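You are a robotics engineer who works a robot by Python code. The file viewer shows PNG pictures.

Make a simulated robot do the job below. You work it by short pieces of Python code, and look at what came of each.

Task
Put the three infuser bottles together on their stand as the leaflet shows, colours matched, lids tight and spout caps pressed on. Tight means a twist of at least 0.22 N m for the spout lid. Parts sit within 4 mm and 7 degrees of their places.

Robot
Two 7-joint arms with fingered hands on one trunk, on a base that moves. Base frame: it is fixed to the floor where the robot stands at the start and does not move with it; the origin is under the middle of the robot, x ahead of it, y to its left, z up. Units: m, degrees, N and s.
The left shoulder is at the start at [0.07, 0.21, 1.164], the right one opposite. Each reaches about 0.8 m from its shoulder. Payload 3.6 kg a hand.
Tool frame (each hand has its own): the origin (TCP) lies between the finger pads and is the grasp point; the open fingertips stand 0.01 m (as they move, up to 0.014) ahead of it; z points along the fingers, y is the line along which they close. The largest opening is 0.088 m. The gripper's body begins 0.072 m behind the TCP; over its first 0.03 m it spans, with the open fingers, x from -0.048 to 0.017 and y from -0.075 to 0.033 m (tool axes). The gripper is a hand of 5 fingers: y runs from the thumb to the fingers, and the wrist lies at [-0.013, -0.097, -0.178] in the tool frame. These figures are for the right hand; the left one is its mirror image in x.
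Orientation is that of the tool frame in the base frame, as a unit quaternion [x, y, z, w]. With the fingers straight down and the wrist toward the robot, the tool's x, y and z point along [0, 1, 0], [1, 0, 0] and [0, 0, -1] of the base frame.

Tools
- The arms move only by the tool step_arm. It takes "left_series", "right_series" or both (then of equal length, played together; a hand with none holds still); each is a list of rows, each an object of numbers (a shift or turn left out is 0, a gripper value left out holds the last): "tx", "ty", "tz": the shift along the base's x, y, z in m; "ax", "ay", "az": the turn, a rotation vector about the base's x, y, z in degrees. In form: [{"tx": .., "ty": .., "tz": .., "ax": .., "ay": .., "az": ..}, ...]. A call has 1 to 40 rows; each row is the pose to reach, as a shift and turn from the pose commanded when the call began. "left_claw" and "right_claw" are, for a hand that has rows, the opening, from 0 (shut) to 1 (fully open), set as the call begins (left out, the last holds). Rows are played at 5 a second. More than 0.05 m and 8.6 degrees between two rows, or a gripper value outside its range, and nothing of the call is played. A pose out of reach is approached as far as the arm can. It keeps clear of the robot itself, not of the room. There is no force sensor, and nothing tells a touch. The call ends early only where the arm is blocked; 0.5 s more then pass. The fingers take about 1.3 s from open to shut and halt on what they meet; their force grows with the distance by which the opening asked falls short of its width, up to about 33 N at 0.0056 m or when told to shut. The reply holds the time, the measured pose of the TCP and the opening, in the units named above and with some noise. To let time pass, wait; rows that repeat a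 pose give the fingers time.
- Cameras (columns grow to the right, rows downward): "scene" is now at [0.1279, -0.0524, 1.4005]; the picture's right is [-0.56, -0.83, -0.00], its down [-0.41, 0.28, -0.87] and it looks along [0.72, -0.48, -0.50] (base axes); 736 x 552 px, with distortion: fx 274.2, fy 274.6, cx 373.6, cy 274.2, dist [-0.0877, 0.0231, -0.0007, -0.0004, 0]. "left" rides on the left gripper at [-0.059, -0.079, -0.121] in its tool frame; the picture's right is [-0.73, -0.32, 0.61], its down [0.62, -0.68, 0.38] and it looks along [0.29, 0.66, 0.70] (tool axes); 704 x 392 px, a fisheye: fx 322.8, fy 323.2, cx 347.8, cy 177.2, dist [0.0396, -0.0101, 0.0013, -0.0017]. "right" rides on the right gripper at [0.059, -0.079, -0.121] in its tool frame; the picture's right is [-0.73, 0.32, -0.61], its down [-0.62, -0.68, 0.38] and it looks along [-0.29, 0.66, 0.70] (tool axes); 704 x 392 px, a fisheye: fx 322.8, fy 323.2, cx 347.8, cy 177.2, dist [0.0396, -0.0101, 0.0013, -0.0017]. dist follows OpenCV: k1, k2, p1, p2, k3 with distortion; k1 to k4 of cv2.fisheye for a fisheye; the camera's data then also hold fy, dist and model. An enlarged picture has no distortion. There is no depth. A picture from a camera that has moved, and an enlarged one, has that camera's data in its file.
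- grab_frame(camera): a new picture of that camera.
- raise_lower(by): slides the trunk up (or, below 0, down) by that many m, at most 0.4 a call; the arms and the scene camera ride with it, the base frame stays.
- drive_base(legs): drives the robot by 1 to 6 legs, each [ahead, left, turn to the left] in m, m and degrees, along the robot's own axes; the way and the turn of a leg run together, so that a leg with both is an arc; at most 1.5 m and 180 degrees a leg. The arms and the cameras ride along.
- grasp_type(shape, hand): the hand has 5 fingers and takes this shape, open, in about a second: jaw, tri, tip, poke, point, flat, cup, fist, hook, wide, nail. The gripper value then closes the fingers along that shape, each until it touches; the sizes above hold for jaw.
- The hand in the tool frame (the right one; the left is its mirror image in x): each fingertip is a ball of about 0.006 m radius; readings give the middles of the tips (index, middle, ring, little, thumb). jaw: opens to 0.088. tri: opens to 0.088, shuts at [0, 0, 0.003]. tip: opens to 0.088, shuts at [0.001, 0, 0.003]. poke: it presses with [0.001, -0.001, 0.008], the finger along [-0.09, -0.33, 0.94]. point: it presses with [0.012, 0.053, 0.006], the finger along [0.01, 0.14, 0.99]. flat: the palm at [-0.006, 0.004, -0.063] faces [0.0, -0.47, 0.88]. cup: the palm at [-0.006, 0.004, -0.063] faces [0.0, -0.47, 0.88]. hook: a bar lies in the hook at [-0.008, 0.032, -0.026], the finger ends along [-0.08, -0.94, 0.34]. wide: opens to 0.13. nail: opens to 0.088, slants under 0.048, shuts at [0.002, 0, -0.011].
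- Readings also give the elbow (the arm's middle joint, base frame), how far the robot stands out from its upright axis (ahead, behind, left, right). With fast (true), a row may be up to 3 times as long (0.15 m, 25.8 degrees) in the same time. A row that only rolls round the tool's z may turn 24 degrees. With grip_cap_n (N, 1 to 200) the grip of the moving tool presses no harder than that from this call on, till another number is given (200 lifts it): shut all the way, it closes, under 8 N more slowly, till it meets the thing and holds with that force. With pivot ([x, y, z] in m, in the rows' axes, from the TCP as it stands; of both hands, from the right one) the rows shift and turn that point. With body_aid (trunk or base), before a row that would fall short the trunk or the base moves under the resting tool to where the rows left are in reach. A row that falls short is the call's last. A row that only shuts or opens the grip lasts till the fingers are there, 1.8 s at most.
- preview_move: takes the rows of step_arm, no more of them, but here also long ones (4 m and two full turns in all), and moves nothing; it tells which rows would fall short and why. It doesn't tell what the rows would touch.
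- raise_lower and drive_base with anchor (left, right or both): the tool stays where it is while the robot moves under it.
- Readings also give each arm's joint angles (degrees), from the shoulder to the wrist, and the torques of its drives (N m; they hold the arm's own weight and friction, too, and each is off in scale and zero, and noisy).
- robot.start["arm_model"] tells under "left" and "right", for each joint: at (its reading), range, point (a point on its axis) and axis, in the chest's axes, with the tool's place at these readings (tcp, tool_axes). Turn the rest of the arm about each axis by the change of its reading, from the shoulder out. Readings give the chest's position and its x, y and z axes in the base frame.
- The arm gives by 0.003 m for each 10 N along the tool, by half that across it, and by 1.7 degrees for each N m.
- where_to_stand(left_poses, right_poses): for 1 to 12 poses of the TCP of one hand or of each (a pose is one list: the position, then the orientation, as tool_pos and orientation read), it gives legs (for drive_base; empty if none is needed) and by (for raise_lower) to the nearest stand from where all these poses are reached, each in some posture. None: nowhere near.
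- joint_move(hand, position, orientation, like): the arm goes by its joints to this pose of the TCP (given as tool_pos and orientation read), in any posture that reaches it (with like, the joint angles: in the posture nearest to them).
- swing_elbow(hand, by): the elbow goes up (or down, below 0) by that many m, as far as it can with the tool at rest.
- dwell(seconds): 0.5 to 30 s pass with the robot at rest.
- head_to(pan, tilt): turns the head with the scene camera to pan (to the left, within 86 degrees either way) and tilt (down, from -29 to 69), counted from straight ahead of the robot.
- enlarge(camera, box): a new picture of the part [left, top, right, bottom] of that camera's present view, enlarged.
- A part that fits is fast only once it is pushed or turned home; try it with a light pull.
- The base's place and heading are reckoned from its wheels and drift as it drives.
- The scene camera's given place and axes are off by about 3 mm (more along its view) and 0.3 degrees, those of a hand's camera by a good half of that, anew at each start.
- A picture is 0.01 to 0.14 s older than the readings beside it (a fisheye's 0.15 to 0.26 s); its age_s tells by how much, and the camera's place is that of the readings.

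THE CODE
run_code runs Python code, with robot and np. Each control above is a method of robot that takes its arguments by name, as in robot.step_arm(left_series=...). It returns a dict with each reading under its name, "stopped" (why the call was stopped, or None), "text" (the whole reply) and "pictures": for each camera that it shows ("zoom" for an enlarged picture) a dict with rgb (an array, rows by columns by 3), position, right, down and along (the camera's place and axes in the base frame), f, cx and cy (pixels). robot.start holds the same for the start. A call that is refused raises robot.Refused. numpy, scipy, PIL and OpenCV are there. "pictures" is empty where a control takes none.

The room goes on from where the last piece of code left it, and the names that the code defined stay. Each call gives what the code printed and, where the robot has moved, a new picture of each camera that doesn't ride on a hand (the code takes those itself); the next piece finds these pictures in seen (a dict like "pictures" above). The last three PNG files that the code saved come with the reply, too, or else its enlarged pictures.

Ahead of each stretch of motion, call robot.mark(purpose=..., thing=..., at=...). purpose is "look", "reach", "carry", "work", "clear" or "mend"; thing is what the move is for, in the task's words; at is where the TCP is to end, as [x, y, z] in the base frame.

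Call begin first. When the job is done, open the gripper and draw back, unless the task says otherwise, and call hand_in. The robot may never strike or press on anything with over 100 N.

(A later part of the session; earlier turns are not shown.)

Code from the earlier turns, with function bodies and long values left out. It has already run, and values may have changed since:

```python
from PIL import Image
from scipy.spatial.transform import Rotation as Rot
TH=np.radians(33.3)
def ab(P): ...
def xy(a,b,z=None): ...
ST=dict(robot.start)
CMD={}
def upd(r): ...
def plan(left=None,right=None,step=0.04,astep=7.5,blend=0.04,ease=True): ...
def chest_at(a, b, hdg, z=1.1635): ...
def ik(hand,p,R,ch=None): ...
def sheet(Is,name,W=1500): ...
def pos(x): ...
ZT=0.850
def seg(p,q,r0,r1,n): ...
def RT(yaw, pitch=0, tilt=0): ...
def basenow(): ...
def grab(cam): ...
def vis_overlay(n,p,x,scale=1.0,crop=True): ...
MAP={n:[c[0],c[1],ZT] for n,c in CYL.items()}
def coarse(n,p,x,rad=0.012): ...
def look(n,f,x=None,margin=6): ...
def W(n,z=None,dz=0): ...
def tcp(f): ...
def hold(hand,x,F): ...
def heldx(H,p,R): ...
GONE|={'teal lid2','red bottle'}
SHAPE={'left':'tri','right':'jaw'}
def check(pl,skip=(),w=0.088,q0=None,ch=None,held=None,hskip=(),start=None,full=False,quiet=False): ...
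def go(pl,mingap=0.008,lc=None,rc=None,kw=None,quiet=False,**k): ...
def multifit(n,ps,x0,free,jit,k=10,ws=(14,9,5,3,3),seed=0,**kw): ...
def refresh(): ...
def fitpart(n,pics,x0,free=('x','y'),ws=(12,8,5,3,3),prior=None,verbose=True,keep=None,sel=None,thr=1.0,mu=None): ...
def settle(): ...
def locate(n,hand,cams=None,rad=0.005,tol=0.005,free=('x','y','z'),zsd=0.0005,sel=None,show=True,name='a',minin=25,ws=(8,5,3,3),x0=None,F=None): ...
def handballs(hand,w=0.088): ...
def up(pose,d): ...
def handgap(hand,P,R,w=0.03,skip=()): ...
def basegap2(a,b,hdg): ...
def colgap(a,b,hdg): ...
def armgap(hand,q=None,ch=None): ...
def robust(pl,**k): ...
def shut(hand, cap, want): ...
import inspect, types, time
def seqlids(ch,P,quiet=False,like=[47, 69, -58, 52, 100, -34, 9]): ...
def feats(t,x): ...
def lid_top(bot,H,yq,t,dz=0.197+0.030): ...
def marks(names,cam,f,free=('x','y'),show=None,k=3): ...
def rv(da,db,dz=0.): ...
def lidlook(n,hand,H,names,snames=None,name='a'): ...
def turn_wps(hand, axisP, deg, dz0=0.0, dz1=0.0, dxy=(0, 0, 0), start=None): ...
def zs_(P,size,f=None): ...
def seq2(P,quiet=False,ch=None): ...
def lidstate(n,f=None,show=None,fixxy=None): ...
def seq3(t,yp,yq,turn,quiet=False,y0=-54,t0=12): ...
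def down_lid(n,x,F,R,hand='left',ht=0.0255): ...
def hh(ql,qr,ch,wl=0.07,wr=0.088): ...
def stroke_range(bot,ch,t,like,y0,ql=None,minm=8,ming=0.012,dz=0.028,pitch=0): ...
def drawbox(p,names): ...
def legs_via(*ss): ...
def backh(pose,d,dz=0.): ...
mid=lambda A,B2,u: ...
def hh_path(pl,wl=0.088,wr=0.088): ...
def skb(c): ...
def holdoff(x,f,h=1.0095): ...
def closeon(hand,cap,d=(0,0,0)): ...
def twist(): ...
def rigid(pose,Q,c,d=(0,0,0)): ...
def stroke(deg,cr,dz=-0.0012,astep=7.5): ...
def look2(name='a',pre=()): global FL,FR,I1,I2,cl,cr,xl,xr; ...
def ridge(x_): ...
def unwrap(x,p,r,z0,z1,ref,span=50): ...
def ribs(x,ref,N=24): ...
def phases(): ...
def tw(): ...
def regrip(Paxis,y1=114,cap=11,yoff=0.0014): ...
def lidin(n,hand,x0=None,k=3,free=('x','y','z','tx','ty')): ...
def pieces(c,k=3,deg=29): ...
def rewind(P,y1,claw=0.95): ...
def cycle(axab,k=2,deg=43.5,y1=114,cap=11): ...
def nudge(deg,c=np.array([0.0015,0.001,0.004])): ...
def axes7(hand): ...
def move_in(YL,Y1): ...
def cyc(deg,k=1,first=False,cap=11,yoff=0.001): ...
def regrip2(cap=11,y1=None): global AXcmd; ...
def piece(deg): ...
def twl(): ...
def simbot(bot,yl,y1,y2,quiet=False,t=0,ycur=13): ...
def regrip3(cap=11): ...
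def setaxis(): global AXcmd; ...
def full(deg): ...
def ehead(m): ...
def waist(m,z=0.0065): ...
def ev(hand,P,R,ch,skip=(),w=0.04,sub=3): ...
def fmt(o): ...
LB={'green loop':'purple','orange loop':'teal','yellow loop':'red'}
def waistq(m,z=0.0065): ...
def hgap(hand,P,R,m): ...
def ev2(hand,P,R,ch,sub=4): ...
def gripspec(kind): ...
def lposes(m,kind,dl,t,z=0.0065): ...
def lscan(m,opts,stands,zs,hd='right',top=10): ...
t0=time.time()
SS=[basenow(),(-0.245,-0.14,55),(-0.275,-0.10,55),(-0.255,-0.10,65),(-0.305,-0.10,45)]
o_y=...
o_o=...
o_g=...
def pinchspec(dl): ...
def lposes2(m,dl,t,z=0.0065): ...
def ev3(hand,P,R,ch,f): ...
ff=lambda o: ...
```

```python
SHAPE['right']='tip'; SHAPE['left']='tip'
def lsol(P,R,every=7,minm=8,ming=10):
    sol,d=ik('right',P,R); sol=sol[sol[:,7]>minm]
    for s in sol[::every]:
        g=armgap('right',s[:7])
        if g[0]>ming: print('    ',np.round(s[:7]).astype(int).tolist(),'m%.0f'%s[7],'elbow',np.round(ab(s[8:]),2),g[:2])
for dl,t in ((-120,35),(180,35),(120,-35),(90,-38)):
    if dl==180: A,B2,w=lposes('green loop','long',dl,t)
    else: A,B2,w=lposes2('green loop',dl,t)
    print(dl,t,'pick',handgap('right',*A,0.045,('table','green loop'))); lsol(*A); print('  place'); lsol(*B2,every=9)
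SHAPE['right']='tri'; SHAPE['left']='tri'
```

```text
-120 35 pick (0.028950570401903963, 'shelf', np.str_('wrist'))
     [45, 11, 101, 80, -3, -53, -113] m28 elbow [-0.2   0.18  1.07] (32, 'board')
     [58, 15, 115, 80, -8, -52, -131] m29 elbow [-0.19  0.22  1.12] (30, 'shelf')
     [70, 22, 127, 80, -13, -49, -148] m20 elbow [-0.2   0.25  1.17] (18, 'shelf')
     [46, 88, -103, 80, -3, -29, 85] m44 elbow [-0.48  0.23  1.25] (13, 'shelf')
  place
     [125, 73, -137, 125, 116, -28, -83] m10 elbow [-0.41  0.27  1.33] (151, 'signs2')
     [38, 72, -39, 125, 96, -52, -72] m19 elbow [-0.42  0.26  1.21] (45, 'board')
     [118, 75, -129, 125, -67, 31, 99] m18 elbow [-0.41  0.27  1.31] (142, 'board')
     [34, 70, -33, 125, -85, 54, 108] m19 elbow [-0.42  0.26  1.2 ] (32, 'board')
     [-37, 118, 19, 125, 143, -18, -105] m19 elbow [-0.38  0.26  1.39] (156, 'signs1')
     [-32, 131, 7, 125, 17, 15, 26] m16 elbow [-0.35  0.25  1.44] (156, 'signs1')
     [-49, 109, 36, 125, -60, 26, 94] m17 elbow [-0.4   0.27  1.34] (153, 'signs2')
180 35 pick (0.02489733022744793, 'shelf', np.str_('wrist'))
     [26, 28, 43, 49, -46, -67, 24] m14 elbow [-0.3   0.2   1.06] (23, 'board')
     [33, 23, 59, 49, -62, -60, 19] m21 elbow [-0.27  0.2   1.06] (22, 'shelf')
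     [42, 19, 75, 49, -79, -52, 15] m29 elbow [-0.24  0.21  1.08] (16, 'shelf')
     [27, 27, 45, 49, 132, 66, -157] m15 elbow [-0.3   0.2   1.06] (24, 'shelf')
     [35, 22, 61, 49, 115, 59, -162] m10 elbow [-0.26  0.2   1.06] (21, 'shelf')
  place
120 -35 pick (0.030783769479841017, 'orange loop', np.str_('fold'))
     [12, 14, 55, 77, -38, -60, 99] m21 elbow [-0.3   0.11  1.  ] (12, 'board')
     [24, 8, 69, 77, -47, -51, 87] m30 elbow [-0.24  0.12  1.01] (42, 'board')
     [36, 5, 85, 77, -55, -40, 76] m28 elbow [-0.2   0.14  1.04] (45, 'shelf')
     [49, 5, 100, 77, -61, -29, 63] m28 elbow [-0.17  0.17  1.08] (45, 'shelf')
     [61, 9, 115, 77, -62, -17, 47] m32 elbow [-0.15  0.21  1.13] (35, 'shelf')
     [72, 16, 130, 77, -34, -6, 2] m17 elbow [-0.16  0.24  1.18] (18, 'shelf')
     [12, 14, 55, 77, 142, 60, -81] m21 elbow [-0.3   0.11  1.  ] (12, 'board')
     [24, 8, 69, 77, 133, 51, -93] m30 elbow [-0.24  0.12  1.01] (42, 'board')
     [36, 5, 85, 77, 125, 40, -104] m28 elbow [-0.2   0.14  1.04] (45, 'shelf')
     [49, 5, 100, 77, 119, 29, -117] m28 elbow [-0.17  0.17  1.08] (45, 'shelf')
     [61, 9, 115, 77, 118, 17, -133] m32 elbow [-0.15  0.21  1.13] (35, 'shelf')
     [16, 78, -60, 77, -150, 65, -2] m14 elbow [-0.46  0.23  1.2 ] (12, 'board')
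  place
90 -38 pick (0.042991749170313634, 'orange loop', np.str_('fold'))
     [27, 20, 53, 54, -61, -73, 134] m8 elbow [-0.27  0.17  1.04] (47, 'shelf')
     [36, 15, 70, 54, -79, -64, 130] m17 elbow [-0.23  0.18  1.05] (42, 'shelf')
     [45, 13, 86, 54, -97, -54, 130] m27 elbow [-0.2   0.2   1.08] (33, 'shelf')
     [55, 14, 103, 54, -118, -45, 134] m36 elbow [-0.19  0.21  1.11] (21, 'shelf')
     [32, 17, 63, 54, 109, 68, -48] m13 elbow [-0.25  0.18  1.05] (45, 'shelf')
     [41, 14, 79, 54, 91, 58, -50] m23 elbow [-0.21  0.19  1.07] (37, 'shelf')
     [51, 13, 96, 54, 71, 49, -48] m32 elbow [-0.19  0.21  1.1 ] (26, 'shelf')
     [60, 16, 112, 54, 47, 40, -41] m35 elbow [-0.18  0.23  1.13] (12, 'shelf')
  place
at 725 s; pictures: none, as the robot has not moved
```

```python
b1=backh(CMD['left'],0.085,0.015); park=(xy(0.20,-0.02,1.12),RT(60,0,45))
pl=plan(left=[b1,park],right=[up(CMD['right'],0.04),(CMD['right'][0]+[0,0,0.07],RT(45,0,-8))],blend=0.03); hh_path(pl); robust(pl,skip=('!purple lid',))
robot.mark(purpose='clear',thing='purple bottle and its spout lid',at=[float(v) for v in pl['right'][-1][0]])
go(pl,mingap=0.005,skip=('!purple lid',))
robot.mark(purpose='reach',thing='yellow loop',at=[float(v) for v in waist('yellow loop')])
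r=upd(robot.grasp_type(shape='nail',hand='right')); SHAPE['right']='nail'; print(ST['right_fingertips'],ST['right_width'])
f=grab('scene')
for c in ('red','teal','purple'): lidstate(c+' lid',f)
marks(['yellow sleeve','orange sleeve','green sleeve','ringR','ringT','ringP'],'scene',f,k=2)
zs_(W('teal bottle',dz=0.11),0.34).save('a.png')
```

```text
hand to hand 43 ('cam', 'cam')
   left gap 10 margin 4 miss 0.000 end [24, 53, -26, 140, 44, -66, 86]
   left gap 10 margin 4 miss 0.000 end [28, 58, -32, 140, 44, -62, 90]
   left gap 10 margin 4 miss 0.000 end [20, 48, -20, 140, 44, -71, 81]
   right gap 14 margin 13 miss 0.000 end [116, 61, -111, 129, 66, -67, 82]
   right gap 14 margin 15 miss 0.000 end [123, 59, -119, 129, 67, -63, 84]
   right gap 14 margin 9 miss 0.000 end [109, 62, -104, 129, 65, -70, 80]
left rows 10 gap 10 mm purple bottle/finger row 0 | margin 4 j4 row 8 | miss 0.0001 | end q [24, 53, -26, 140, 44, -66, 86] elbow [ 0.21 -0.45  1.12]
right rows 10 gap 14 mm purple basket/thumb row 0 | margin 13 j6 row 4 | miss 0.0000 | end q [116, 61, -111, 129, 66, -67, 82] elbow [-0.34  0.28  1.35]
t 728.6 stopped=None
 left p [ 0.7571 -0.3055  1.1206] err(mm) [ 0.5 -2.   0.6] aerr [ 0.2 -0.1  0.1] w 0.0867 q [24, 54, -26, 140, 44, -66, 86] elb [0.53 0.06 1.12]
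 right p [ 0.7472 -0.6055  1.1476] err(mm) [-0.3  0.8 -0.9] aerr [-0.2 -0.1  0. ] w 0.0875 q [115, 61, -110, 130, 64, -67, 83] elb [ 0.47 -0.86  1.35]
NOTE ["left joints allow a turn about the tool's z of: [40.0, -150.0]", "right joints allow a turn about the tool's z of: [100.0, -130.0]"]
[[-0.0005, 0.0488, 0.0014], [-0.008, -0.0024, -0.0362], [-0.0214, -0.0052, -0.0455], [-0.029, -0.007, -0.052], [-0.001, -0.0504, 0.001]] 0.0808
[147, 147, 147, 143] 165 0.38
red lid free fit [0.2573 0.2236 1.0498] lean [ 0.52 -0.19] | on the bottle axis: z 1.0474, across 0.0 mm
[134, 134, 134, 35] 165 0.52
teal lid free fit [0.1436 0.2231 1.051 ] lean [ 0.3 -0.1] | on the bottle axis: z 1.0485, across 0.2 mm
[127, 127, 127, 127] 165 0.41
purple lid free fit [0.0288 0.2243 1.0495] lean [ 0.38 -0.39] | on the bottle axis: z 1.0477, across -0.0 mm
[60, 60] 61 0.37
   scene yellow sleeve off map a,b,z [-0.2 -0.1  0. ] in 60/61 {'x': 0.07, 'y': 0.04}
[60, 60] 61 0.35
   scene orange sleeve off map a,b,z [0.4 0.4 0. ] in 60/61 {'x': 0.05, 'y': 0.04}
[53, 53] 53 0.41
   scene green sleeve off map a,b,z [0.6 0.7 0. ] in 53/53 {'x': 0.05, 'y': 0.04}
[63, 63] 69 0.16
   scene ringR off map a,b,z [0.4 0.2 0. ] in 63/69 {'x': 0.05, 'y': 0.04}
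[59, 59] 70 0.22
   scene ringT off map a,b,z [0.2 0.2 0. ] in 59/70 {'x': 0.05, 'y': 0.04}
[58, 58] 69 0.26
   scene ringP off map a,b,z [0.2 0.5 0. ] in 58/69 {'x': 0.05, 'y': 0.04}
at 739 s; pictures: scene, a.png
```

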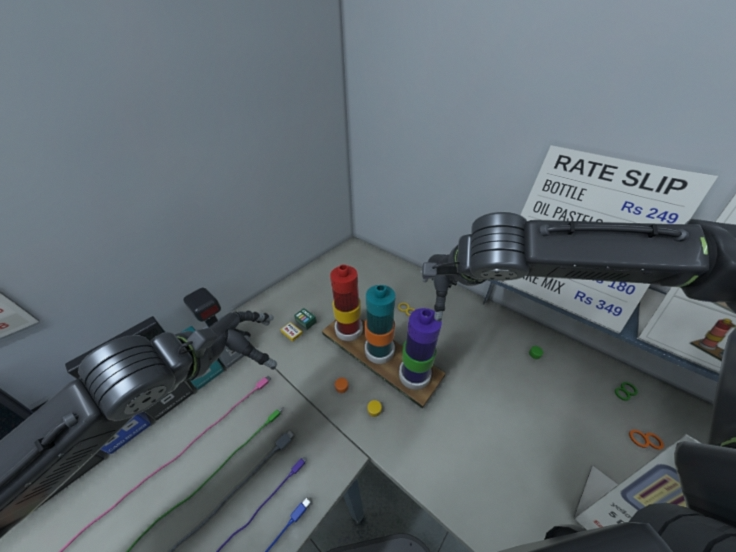

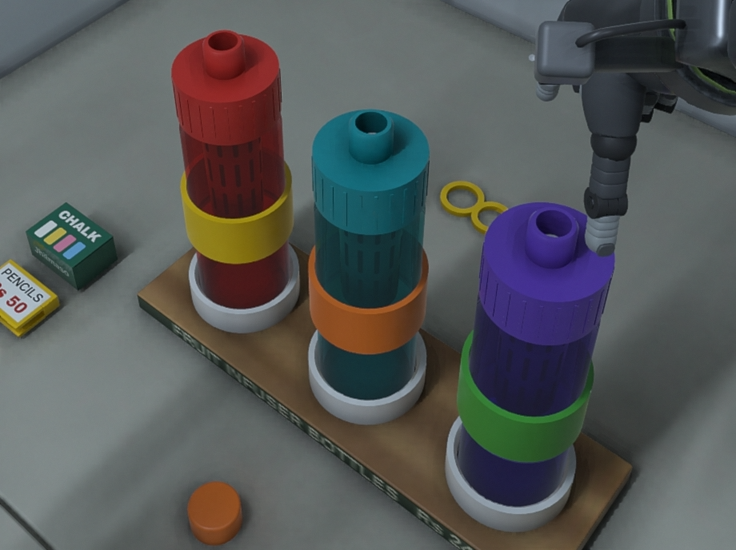

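```python
MAP['red bottle'][:2]=[0.2587,0.2250]; MAP['teal bottle'][:2]=[0.1450,0.2252]; MAP['purple bottle'][:2]=[0.0298,0.2257]
for c in ('red','teal','purple'): MAP[c+' lid']=[*MAP[c+' bottle'][:2],1.0483]
refresh()
m='yellow loop'; DL,TT=122,-22; A,B2,w=lposes2(m,DL,TT); print(ab(A[0]),w)
res=[]
for a1 in (0.13,0.16,0.19):
  for b1_ in (0.36,0.385,0.41):
    for a2 in (0.17,0.20):
        wp=[(xy(a1-0.03,b1_-0.03,1.13),RT(38,0,-15)),(xy(a1+0.02,b1_+0.01,1.05),A[1]),(xy(a2,0.41,0.95),A[1]),up(A,0.03)]
        cc=check(plan(right=wp,blend=0.04),w=0.05,quiet=True); res.append((round(cc['gap']*1000),round(cc['margin']),round(cc['miss'],4),a1,b1_,a2,np.round(cc['right']).astype(int).tolist()))
for r in sorted(res,reverse=True)[:6]: print(r)
```

```text
[0.1656 0.4102 0.8592] 0.03243452931769736
(25, 15, np.float64(0.0001), 0.19, 0.41, 0.2, [74, 29, -112, 51, 61, -21, 83])
(25, 15, np.float64(0.0001), 0.19, 0.385, 0.2, [74, 29, -111, 51, 61, -22, 82])
(25, 15, np.float64(0.0001), 0.19, 0.36, 0.2, [74, 29, -111, 51, 61, -22, 82])
(25, 15, np.float64(0.0001), 0.16, 0.41, 0.2, [74, 29, -112, 51, 61, -21, 83])
(25, 15, np.float64(0.0001), 0.16, 0.385, 0.2, [74, 29, -111, 51, 61, -22, 82])
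(25, 15, np.float64(0.0001), 0.16, 0.36, 0.2, [74, 29, -111, 51, 61, -22, 82])
at 739 s; pictures: none, as the robot has not moved
```

```python
wp=[(xy(0.13,0.355,1.13),RT(38,0,-15)),(xy(0.18,0.395,1.05),A[1]),(xy(0.19,0.41,0.95),A[1]),up(A,0.028)]
pl=plan(right=wp,blend=0.04); robust(pl,w=0.06); check(pl,w=0.06,full=True)
go(pl,mingap=0.015,w=0.06,rc=0.5); settle(); print(ST['right_fingertips'],ST['right_width'])
x,F,ps=locate(m,'right',rad=0.004)
```

```text
right gap 24 margin 15 miss 0.000 end [73, 29, -111, 50, 61, -21, 82]
   right gap 25 margin 17 miss 0.000 end [76, 28, -119, 50, 64, -19, 86]
   right gap 24 margin 12 miss 0.000 end [70, 30, -104, 50, 59, -24, 78]
right rows 13 gap 24 mm shelf/fore row 11 | margin 15 j6 row 0 | miss 0.0001 | end q [73, 29, -111, 50, 61, -21, 82] elbow [-0.18  0.25  1.2 ]
    [113, 60, -111, 125, 65, -65, 81] 32 purple lid spout/thumb
    [111, 57, -111, 117, 66, -61, 79] 30 purple lid spout/thumb
    [109, 55, -110, 109, 67, -57, 76] 49 purple lid spout/thumb
    [107, 51, -110, 100, 70, -53, 73] 71 purple lid/thumb
    [104, 47, -110, 91, 71, -49, 72] 74 teal lid/thumb
    [99, 44, -110, 84, 69, -45, 75] 78 teal lid/thumb
    [95, 40, -110, 77, 67, -42, 80] 86 shelf/palm
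    [91, 37, -110, 71, 65, -38, 82] 75 shelf/wrist
    [86, 34, -110, 64, 65, -34, 82] 55 shelf/fore
    [82, 31, -111, 58, 65, -29, 81] 36 shelf/fore
    [78, 30, -111, 54, 64, -25, 81] 27 shelf/fore
    [75, 29, -111, 52, 62, -23, 82] 24 shelf/fore
    [73, 29, -111, 50, 61, -21, 82] 25 shelf/fore
right rows 13 gap 24 mm shelf/fore row 11 | margin 15 j6 row 0 | miss 0.0001 | end q [73, 29, -111, 50, 61, -21, 82] elbow [-0.18  0.25  1.2 ]
t 744.6 stopped=None
 left p [ 0.7568 -0.305   1.1203] err(mm) [ 0.2 -1.5  0.3] aerr [ 0.2 -0.1  0.1] w 0.0867 q [24, 54, -26, 140, 44, -66, 87] elb [0.53 0.06 1.12]
 right p [ 0.9639 -0.6838  0.8873] err(mm) [ 2.8 -0.2  0.1] aerr [ 0.  -0.1  0.2] w 0.0435 q [74, 30, -111, 52, 60, -22, 83] elb [ 0.59 -0.74  1.2 ]
NOTE ["right joints allow a turn about the tool's z of: [50.0, -10.0]"]
[[0.0014, 0.0279, -0.0111], [-0.0078, -0.0026, -0.0399], [-0.0217, -0.0059, -0.0455], [-0.031, -0.0068, -0.0519], [0.0015, -0.0294, -0.0111]] 0.0435
yellow loop at [0.1939 0.413  0.849 ] off map (mm) [-1.2  0.3 -0.9] in tool axes [ 7.4 14.3 43.2] in 122/123 med 0.19 yaw -185.3
at 745 s; pictures: scene, a.png
```

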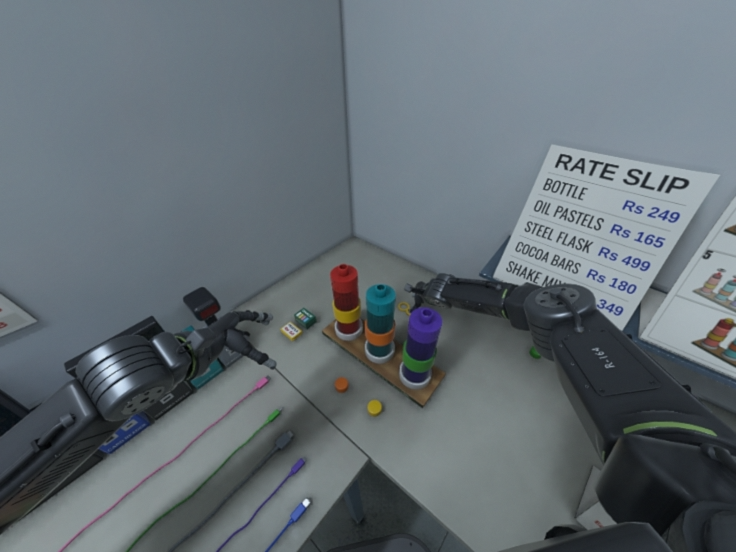

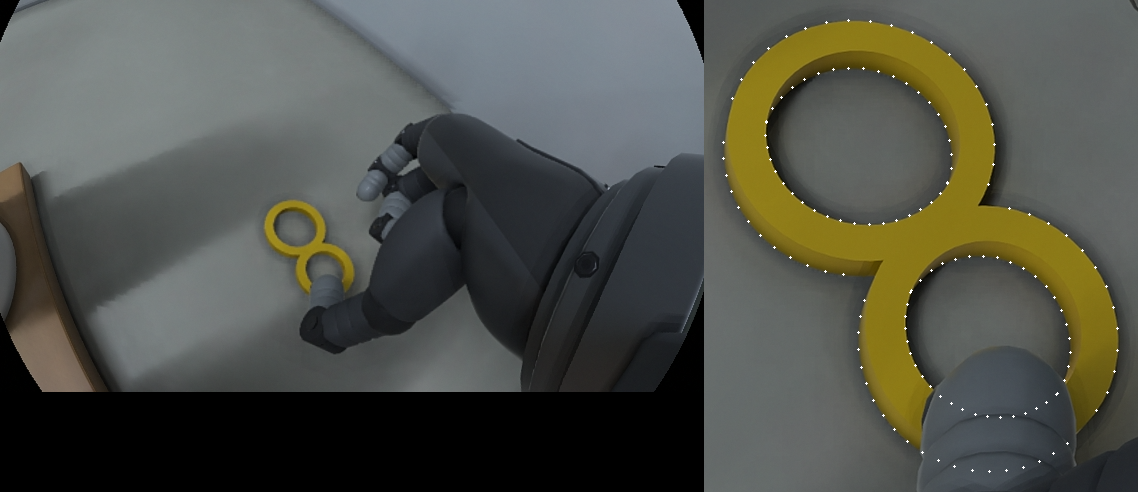

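```python
NAIL=np.array([0.0015,-0.0007,-0.0111])
_handballs0=handballs
def handballs(hand,w=0.088):
    if SHAPE[hand]!='nail' or w>0.05: return _handballs0(hand,w)
    B,N=_handballs0(hand,w); N=list(N); k=[i for i,n_ in enumerate(N) if n_ not in('finger','thumb')]; y=w/2+0.006; sg=-1 if hand=='left' else 1
    a=np.vstack([seg((0.0015*sg,y,-0.011),(0.003*sg,y+0.016,-0.026),0.006,0.008,4),seg((0.003*sg,y+0.016,-0.026),(0.006*sg,0.02,-0.08),0.009,0.012,5)])
    b=np.vstack([seg((0.0015*sg,-y,-0.011),(0,-y-0.017,-0.026),0.006,0.009,4),seg((0,-y-0.017,-0.026),(0,-0.05,-0.1),0.01,0.022,6)])
    return np.vstack([a,b,B[k]]),['finger']*len(a)+['thumb']*len(b)+[N[i] for i in k]
def loopfit(m,x0,free=('x','y','z','yaw'),cam='right',f=None,k=1,prior=None,jit=None):
    f=f or grab(cam); g={k_:v for k_,v in x0.items() if k_ in('x','y','z','yaw','tx','ty')}; p_=look(m,f,g,margin=14)
    x_=multifit(m,[p_],g,free,jit or dict(x=0.001,y=0.001,z=0.001,yaw=0.03),k=k,ws=(12,8,5,3),prior={'z':0.003,'yaw':1,'tx':0.2,'ty':0.2,**(prior or {})})
    print(' ',cam,m,ab(pos(x_)),'eye heading %.1f'%((np.degrees(x_['yaw']-TH)+90+180)%360-180),'lean',np.round(np.degrees([x_.get('tx',0),x_.get('ty',0)]),1),{k_:round(float(v),2) for k_,v in x_['_sd'].items()}); I=vis_overlay(m,p_,x_); return x_,f,I
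def pinch_world(x_,dl,h):
    c,w=pinchspec(dl); e=np.array([np.cos(x_['yaw']),np.sin(x_['yaw']),0]); return pos(x_)+c[0]*e+c[1]*np.cross([0,0,1.],e)+[0,0,h]
def tipoff(x_,f,dl,h=0.004):
    p,R=tcp(f); d=pinch_world(x_,dl,h)-p-R.apply(NAIL); e=R.apply([0,1,0.]); print('tips to target: along y %.1f, to its left %.1f, up %.1f mm'%(d@e*1000,d@np.cross([0,0,1.],e)*1000,d[2]*1000)); return d
x,f,I=loopfit(m,x); print(ehead(m)); d=tipoff(x,f,DL)
p,R=CMD['right']; pl=plan(right=[(p+d+[0,0,0.012],R),(p+d+[0,0,0.003],R)],blend=0.005,step=0.012)
go(pl,mingap=0.002,w=0.0435,skip=('table',m)); settle(); twist()
x,f,I=loopfit(m,x); d=tipoff(x,f,DL); sheet([Image.fromarray(f['rgb']),I,zs_(pos(x)+[0,0,0.02],0.11)],'a')
```

```text
[122] 123 0.06
  right yellow loop [0.1939 0.4131 0.8487] eye heading -95.3 lean [0. 0.] {'x': 0.05, 'y': 0.03, 'z': 0.1, 'yaw': 0.86}
-95.26671107270873
tips to target: along y -1.3, to its left 2.5, up -44.4 mm
right rows 5 gap 10 mm table/fold row 4 | margin 35 j3 row 4 | miss 0.0001 | end q [68, 24, -112, 40, 68, -16, 75] elbow [-0.16  0.23  1.17]
t 746.6 stopped=None
 left p [ 0.7565 -0.3044  1.1202] err(mm) [-0.1 -0.9  0.2] aerr [ 0.2 -0.1  0.1] w 0.0867 q [24, 54, -27, 140, 44, -66, 87] elb [0.53 0.06 1.12]
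 right p [ 0.9628 -0.6801  0.8464] err(mm) [1.6 0.6 0.7] aerr [0.1 0.1 0. ] w 0.0435 q [69, 23, -113, 40, 69, -16, 75] elb [ 0.59 -0.71  1.17]
NOTE ["right joints allow a turn about the tool's z of: [30.0, 0.0]"]
 left err [ 0.  -0.8  0.2] aerr [0.07 0.01 0.12] wrist [-0.26, 0.7, 0.0] | right err [1.6 0.7 0.7] aerr [0.08 0.12 0.04] wrist [-0.03, 0.09, -0.19] |
[137] 137 0.11
  right yellow loop [0.1933 0.4136 0.8501] eye heading -95.4 lean [0. 0.] {'x': 0.04, 'y': 0.03, 'z': 0.07, 'yaw': 0.82}
tips to target: along y 0.6, to its left 0.6, up -4.2 mm
at 747 s; pictures: scene, a.png
```

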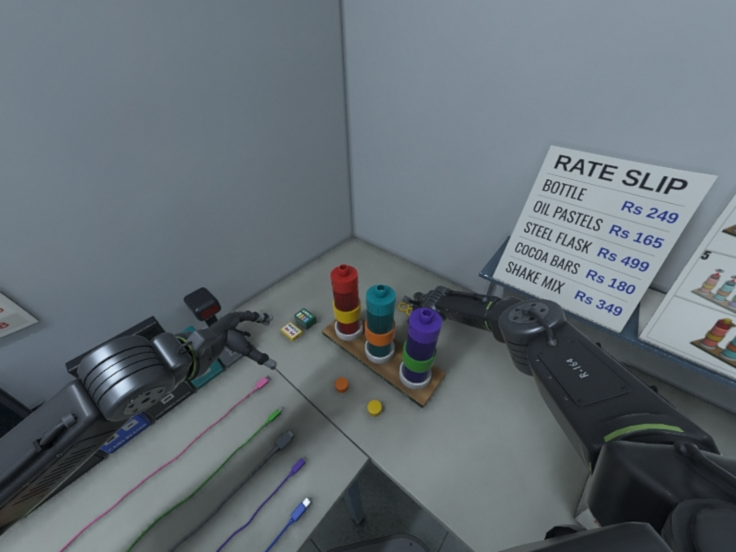

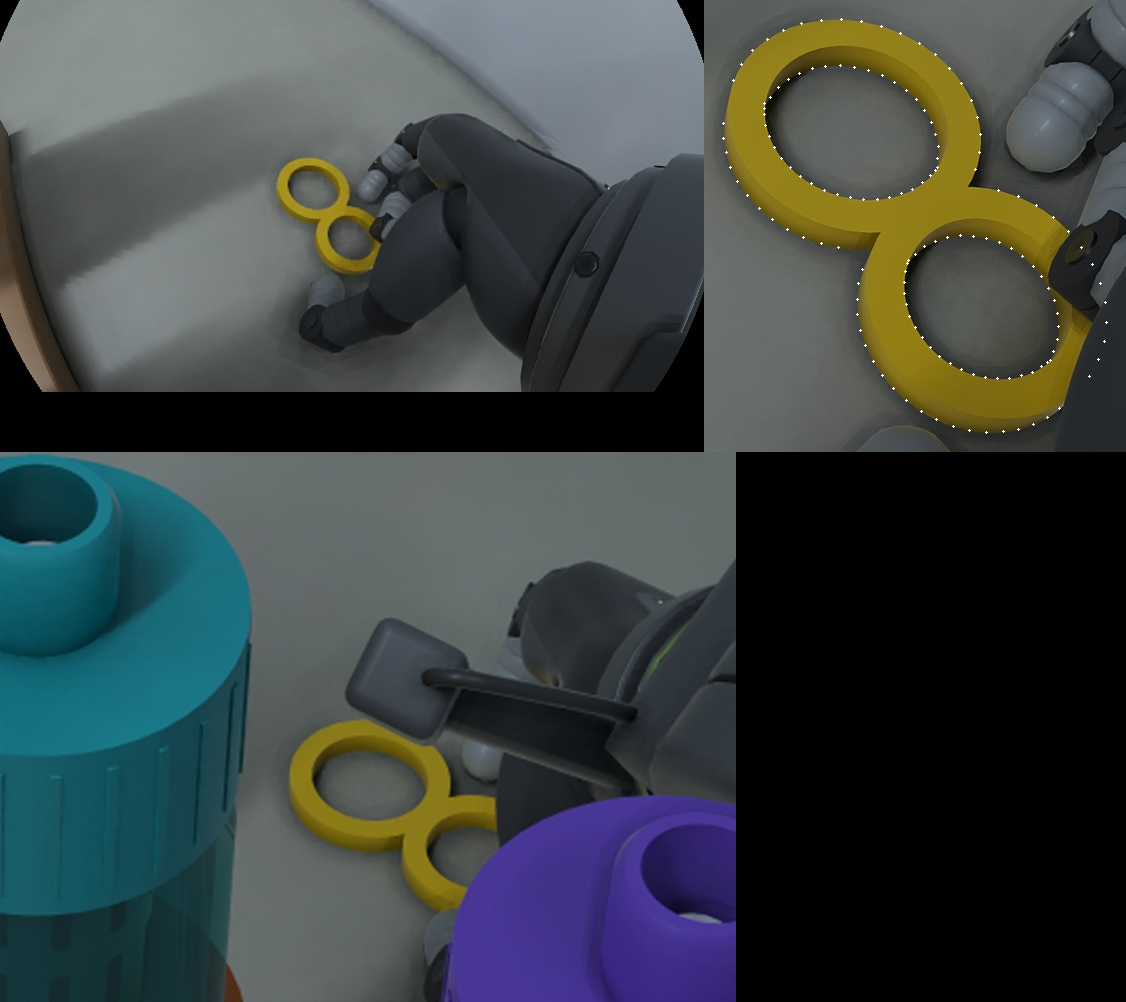

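```python
p,R=CMD['right']; go(plan(right=[(p+d+[0,0,0.0004],R)]),mingap=0.001,w=0.0435,skip=('table',m),quiet=True); twist(); print(ST['right_fingertips'])
shut('right',5,0.047); settle(); twist(); print(ST['right_fingertips'])
x,f,I=loopfit(m,{**x,'tx':0,'ty':0},free=('x','y','z','yaw','tx','ty'),k=4); tipoff(x,f,DL); sheet([Image.fromarray(f['rgb']),I],'a')
```

```text
right rows 1 gap 6 mm table/fold row 0 | margin 34 j4 row 0 | miss 0.0001 | end q [67, 22, -112, 36, 73, -15, 71] elbow [-0.15  0.23  1.16]
NOTE ["right joints allow a turn about the tool's z of: [30.0, 0.0]"]
 left err [-1.6 -1.5  0.7] aerr [0.07 0.01 0.12] wrist [-0.22, 0.69, -0.05] | right err [0.6 0.5 4.9] aerr [ 0.13 -0.    0.19] wrist [-0.06, -0.51, -0.29] |
[[0.0014, 0.0279, -0.0111], [-0.0078, -0.0026, -0.0399], [-0.0217, -0.0059, -0.0455], [-0.031, -0.0068, -0.0519], [-0.0003, -0.0283, -0.0121]]
t 748.8 width 0.0308 tips [[0.0017, 0.0166, -0.0106], [-0.0078, -0.0026, -0.0399], [-0.0217, -0.0059, -0.0455], [-0.031, -0.0068, -0.0519], [0.0014, -0.0257, -0.0115]] torq [8.51, 0.78, 0.77, -0.12, 0.03, -0.51, -0.31] None
tip distance 42.3
 left err [-0.7 -0.1  1.8] aerr [0.07 0.01 0.12] wrist [-0.26, 0.7, -0.04] | right err [-0.3  1.2  3.5] aerr [-0.03  0.04  0.18] wrist [-0.18, -0.26, -0.2] |
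[[0.0026, 0.0163, -0.0109], [-0.0079, -0.0034, -0.0409], [-0.0212, -0.006, -0.0474], [-0.0301, -0.0073, -0.0539], [0.0033, -0.0239, -0.0124]]
[21, 20, 18, 15] 38 0.9
  right yellow loop [0.1937 0.415  0.8501] eye heading -94.6 lean [-5.6  5. ] {'x': 0.29, 'y': 0.14, 'z': 0.46, 'yaw': 4.9, 'tx': 15.12, 'ty': 10.34}
tips to target: along y 2.2, to its left -2.6, up -2.2 mm
at 749 s; pictures: scene, a.png
```

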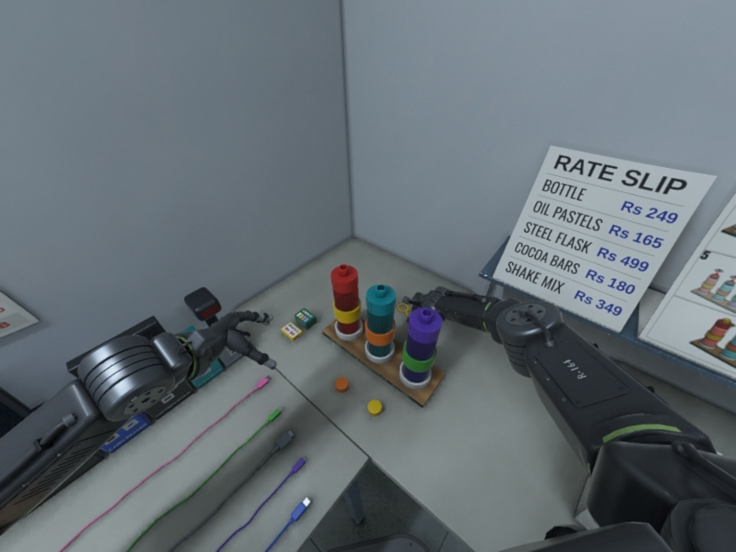

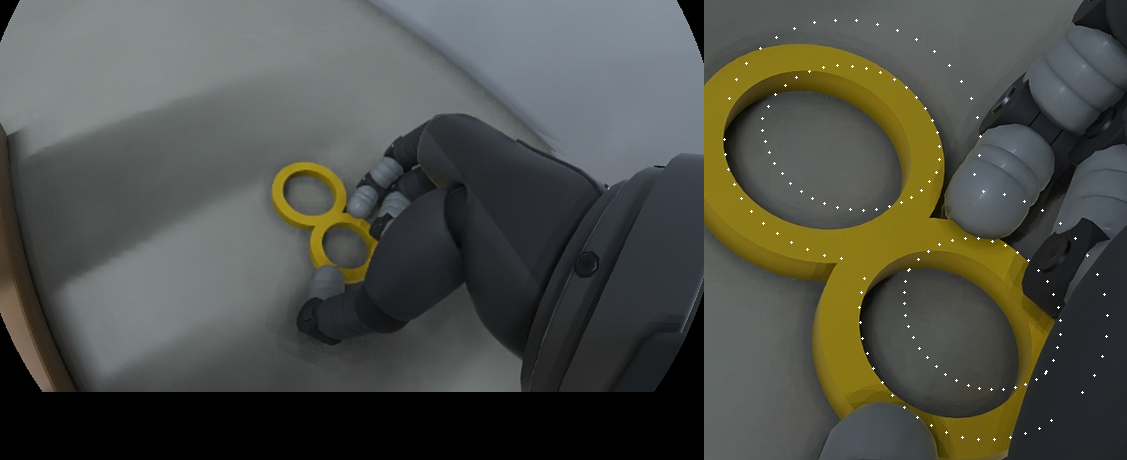

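```python
def loopfit(m,x0,free=('x','y','z','yaw','tx','ty'),cam='right',f=None,k=8,prior=None,rad=0.006,jit=None,good=85):
    f=f or grab(cam); g={'tx':0,'ty':0,**{k_:v for k_,v in x0.items() if k_ in('x','y','z','yaw','tx','ty')}}; p_=look(m,f,g,margin=30); rng=np.random.default_rng(2); best=None
    S_=[g]+([coarse(m,p_,g,rad)] if rad else []); b0=S_[-1]; jit=jit or dict(x=0.0015,y=0.0015,z=0.001,yaw=0.06,tx=0.05,ty=0.05)
    S_+=[{**b0,**{k_:b0[k_]+rng.normal()*s for k_,s in jit.items() if k_ in free}} for i in range(k)]
    for i,s_ in enumerate(S_):
        x_=fitpart(m,[p_],{k_:s_[k_] for k_ in g},free,ws=(18,12,8,5,3),prior={'z':0.004,'yaw':1,'tx':0.3,'ty':0.3,**(prior or {})},verbose=False)
        if best is None or x_['_in']>best['_in']: best=x_
        if best['_in']>=good and best['_in']>0.85*best['_n']: break
    x_=best; print(' ',cam,m,ab(pos(x_)),'eye heading %.1f'%((np.degrees(x_['yaw']-TH)+90+180)%360-180),'lean',np.round(np.degrees([x_['tx'],x_['ty']]),1),'in %d/%d'%(x_['_in'],x_['_n']),{k_:round(float(v),2) for k_,v in x_['_sd'].items()}); I=vis_overlay(m,p_,x_); return x_,f,I
x,f,I0=loopfit(m,{**x,'tx':0,'ty':0}); tipoff(x,f,DL); H=hold('right',x,{'right':f})
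robot.mark(purpose='carry',thing='yellow loop',at=[float(v) for v in B2[0]])
p,R=CMD['right']; go({'right':[(p+[0,0,0.008*i],R) for i in range(1,5)]},mingap=0.001,w=0.03,skip=('table',m),quiet=True); settle(); print(ST['right_fingertips'])
f=grab('right'); x,f,I=loopfit(m,heldx(H,*tcp(f)),f=f); H1=hold('right',x,{'right':f}); print({k:np.round(v,4) for k,v in H.items()},{k:np.round(v,4) for k,v in H1.items()}); sheet([Image.fromarray(f['rgb']),I0,I],'a')
```

```text
right yellow loop [0.194  0.4081 0.8494] eye heading -96.9 lean [-0.1 -0.1] in 127/128 {'x': 0.07, 'y': 0.04, 'z': 0.11, 'yaw': 1.47, 'tx': 2.58, 'ty': 2.27}
tips to target: along y -4.8, to its left 1.5, up -3.0 mm
right rows 4 gap 10 mm table/fold row 0 | margin 34 j3 row 2 | miss 0.0001 | end q [72, 27, -113, 46, 65, -19, 80] elbow [-0.17  0.24  1.19]
NOTE ["right joints allow a turn about the tool's z of: [40.0, -10.0]"]
[[0.0018, 0.0159, -0.0103], [-0.0072, -0.0028, -0.046], [-0.0216, -0.0051, -0.0527], [-0.0304, -0.0057, -0.0556], [0.0015, -0.0228, -0.011]]
  right yellow loop [0.1926 0.4072 0.8747] eye heading -91.5 lean [-1.7  3.7] in 121/122 {'x': 0.06, 'y': 0.04, 'z': 0.11, 'yaw': 1.51, 'tx': 2.99, 'ty': 2.64}
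{'c': array([0.0213, 0.0116, 0.0044]), 'ax': array([ 0.3738, -0.0018, -0.9275]), 'e': array([-0.7704, -0.5558, -0.3125])} {'c': array([0.0208, 0.0108, 0.0068]), 'ax': array([ 0.4084, -0.0583, -0.9109]), 'e': array([-0.8167, -0.4751, -0.3275])}
at 751 s; pictures: scene, a.png
```

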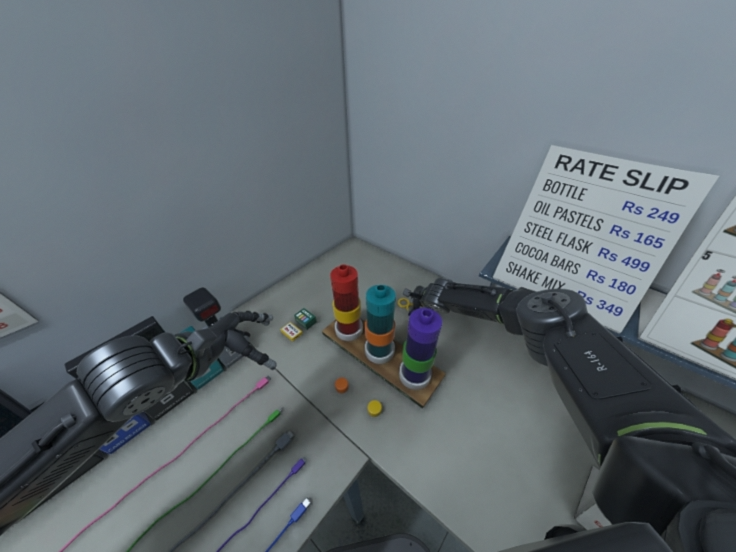

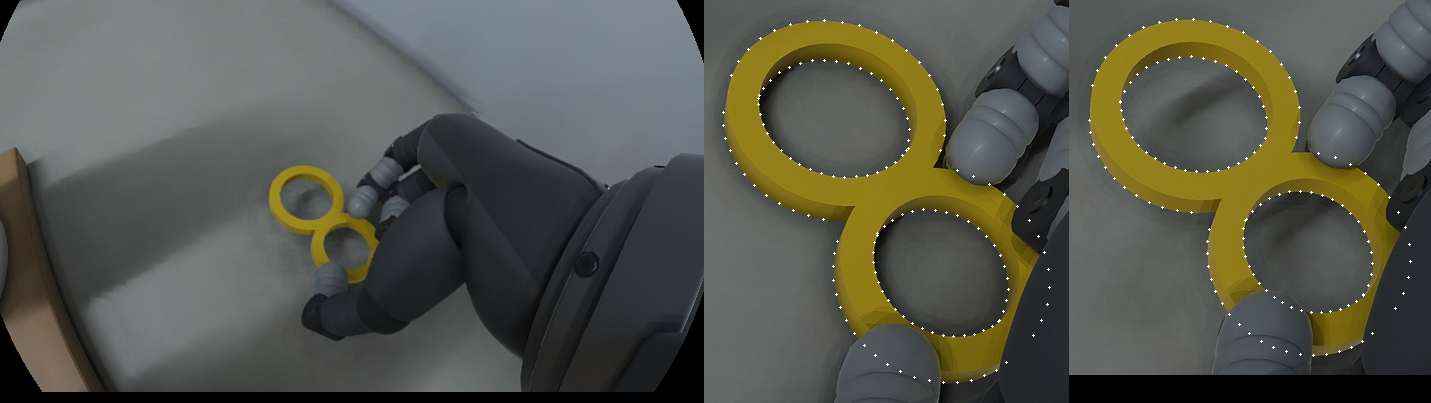

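```python
def hstate(H_):
    T=np.array(ST['right_fingertips'])[[0,4]]-H_['c']; e=H_['e']-H_['ax']*(H_['e']@H_['ax']); l=np.cross(H_['ax'],e); print('  tips in the loop frame (along, left, up):',np.round(np.c_[T@e,T@l,T@H_['ax']]*1000,1).tolist(),'c',np.round(H_['c']*1000,1),'ax',np.round(H_['ax'],3),'e',np.round(H_['e'],3))
hstate(H1); settle()
f=grab('right'); x,f,I=loopfit(m,heldx(H1,*tcp(f)),f=f,rad=0); H2=hold('right',x,{'right':f}); hstate(H2); print(ST['time_s'])
sheet([I,zs_(pos(x),0.09)],'a')
```

```text
tips in the loop frame (along, left, up): [[18.7, 16.5, 7.6], [37.6, -17.2, 10.4]] c [20.8 10.8  6.8] ax [ 0.408 -0.058 -0.911] e [-0.817 -0.475 -0.327]
  right yellow loop [0.1926 0.4073 0.8746] eye heading -91.5 lean [-1.8  3.7] in 122/123 {'x': 0.06, 'y': 0.04, 'z': 0.1, 'yaw': 1.48, 'tx': 2.91, 'ty': 2.59}
  tips in the loop frame (along, left, up): [[18.8, 16.4, 7.6], [37.6, -17.2, 10.4]] c [20.8 10.8  6.9] ax [ 0.408 -0.059 -0.911] e [-0.817 -0.475 -0.327]
751.7
at 752 s; pictures: scene, a.png
```

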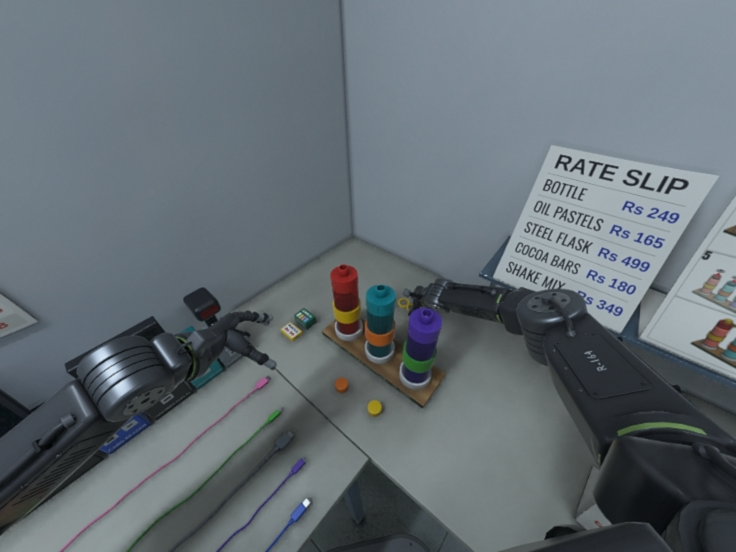

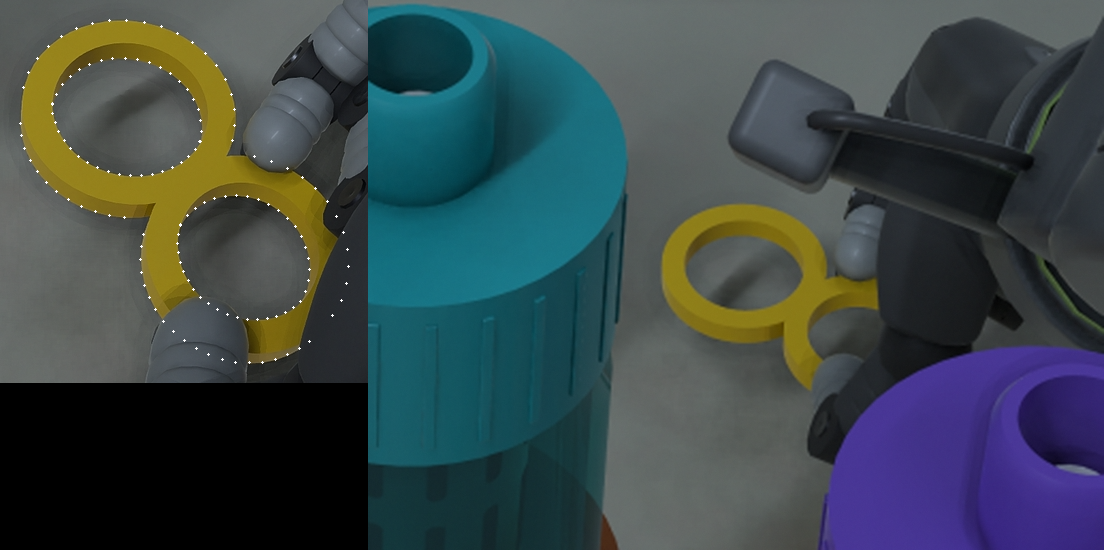

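```python
def loop_tool(H_,P,heading=-90):
    ax=H_['ax']/np.linalg.norm(H_['ax']); e=H_['e']-ax*(H_['e']@ax); e/=np.linalg.norm(e); h=np.radians(heading); ew=rv(np.sin(h),np.cos(h)); ew/=np.linalg.norm(ew); up_=np.array([0,0,1.])
    R=Rot.from_matrix(np.c_[ew,np.cross(up_,ew),up_]@np.c_[e,np.cross(ax,e),ax].T); return np.array(P)-R.apply(H_['c']),R
def loopballs(H_):
    ax=H_['ax']; e=H_['e']-ax*(H_['e']@ax); l=np.cross(ax,e); B=[]
    for s,r in((0,0.0155),(0.031,0.014)):
        for a in np.radians(np.arange(0,360,30)): B.append([*(H_['c']+(s+r*np.cos(a))*e+r*np.sin(a)*l+0.0025*ax),0.0028])
    return np.array(B)
H=H2; c_=LB[m]; n=c_+' lid'; ZL=1.0483+0.0343; ZS=1.0483+0.0543
top=loop_tool(H,W(n,z=ZS+0.007)); GONE.add(m); refresh(); hb={'right':loopballs(H)}
wp=[(xy(0.19,0.405,0.96),CMD['right'][1]),(xy(0.205,0.385,1.06),mid(CMD['right'],top,0.4)[1]),(xy(0.225,0.31,1.125),mid(CMD['right'],top,0.8)[1]),up(top,0.012),top]
pl=plan(right=wp,blend=0.035,step=0.03); robust(pl,w=0.033,held=hb,hskip=('table',))
go(pl,mingap=0.005,w=0.033,held=hb,hskip=('table',)); settle()
def looplook(m,H_,name='a',scene=True):
    f=grab('right'); x,f,I=loopfit(m,heldx(H_,*tcp(f)),f=f,rad=0.003,good=70); H2=hold('right',x,{'right':f}); hstate(H2); n=LB[m]+' lid'
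    xs,_,I2,_=lidin(n,'right',free=('x','y','z')); d=pos(xs)-pos(x); print('  spout minus ring (a,b) %s, ring over the lid top %.1f'%(np.round((ab(pos(xs))-ab(pos(x)))[:2]*1000,1),(x['z']-xs['z']-0.0343)*1000))
    sheet([Image.fromarray(f['rgb']),I,I2,zs_(pos(x),0.09)],name); return x,xs,H2,f
x,xs,H,f=looplook(m,H)
```

```text
right gap 6 margin 25 miss 0.000 end [100, 28, -107, 90, 62, -56, 106]
   right gap 6 margin 25 miss 0.000 end [107, 25, -118, 90, 66, -49, 110]
   right gap 6 margin 19 miss 0.000 end [93, 29, -97, 90, 57, -62, 101]
right rows 15 gap 14 mm red lid spout/finger row 14 | margin 25 j6 row 13 | miss 0.0001 | end q [100, 28, -107, 90, 62, -56, 106] elbow [-0.16  0.26  1.33] | held gap 6 red lid spout row 14
t 755.2 stopped=None
 left p [ 0.7578 -0.3039  1.1209] err(mm) [ 1.2 -0.4  0.9] aerr [-0.   0.1  0.1] w 0.0867 q [24, 54, -26, 140, 44, -66, 87] elb [0.53 0.06 1.12]
 right p [ 0.9199 -0.4905  1.1075] err(mm) [ 1.2  0.8 -0.6] aerr [-0. -0.  0.] w 0.0232 q [102, 27, -109, 91, 63, -55, 107] elb [ 0.6  -0.73  1.33]
NOTE ["right joints allow a turn about the tool's z of: [70.0, -50.0]"]
  right yellow loop [0.2574 0.2184 1.1125] eye heading -86.6 lean [-3.8  6.3] in 52/69 {'x': 0.17, 'y': 0.09, 'z': 0.29, 'yaw': 3.16, 'tx': 7.54, 'ty': 8.5}
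  tips in the loop frame (along, left, up): [[17.7, 19.7, 1.3], [33.6, -13.9, 8.9]] c [22.4  4.9  3.9] ax [ 0.46  -0.17  -0.872] e [-0.838 -0.422 -0.346]
  right red lid room [0.2581 0.2236 1.0477] grip point in tool [ 4.7 12.3 39.2] lean [0. 0.] in 114/140
  spout minus ring (a,b) [0.8 5.3], ring over the lid top 30.5
at 756 s; pictures: scene, a.png
```

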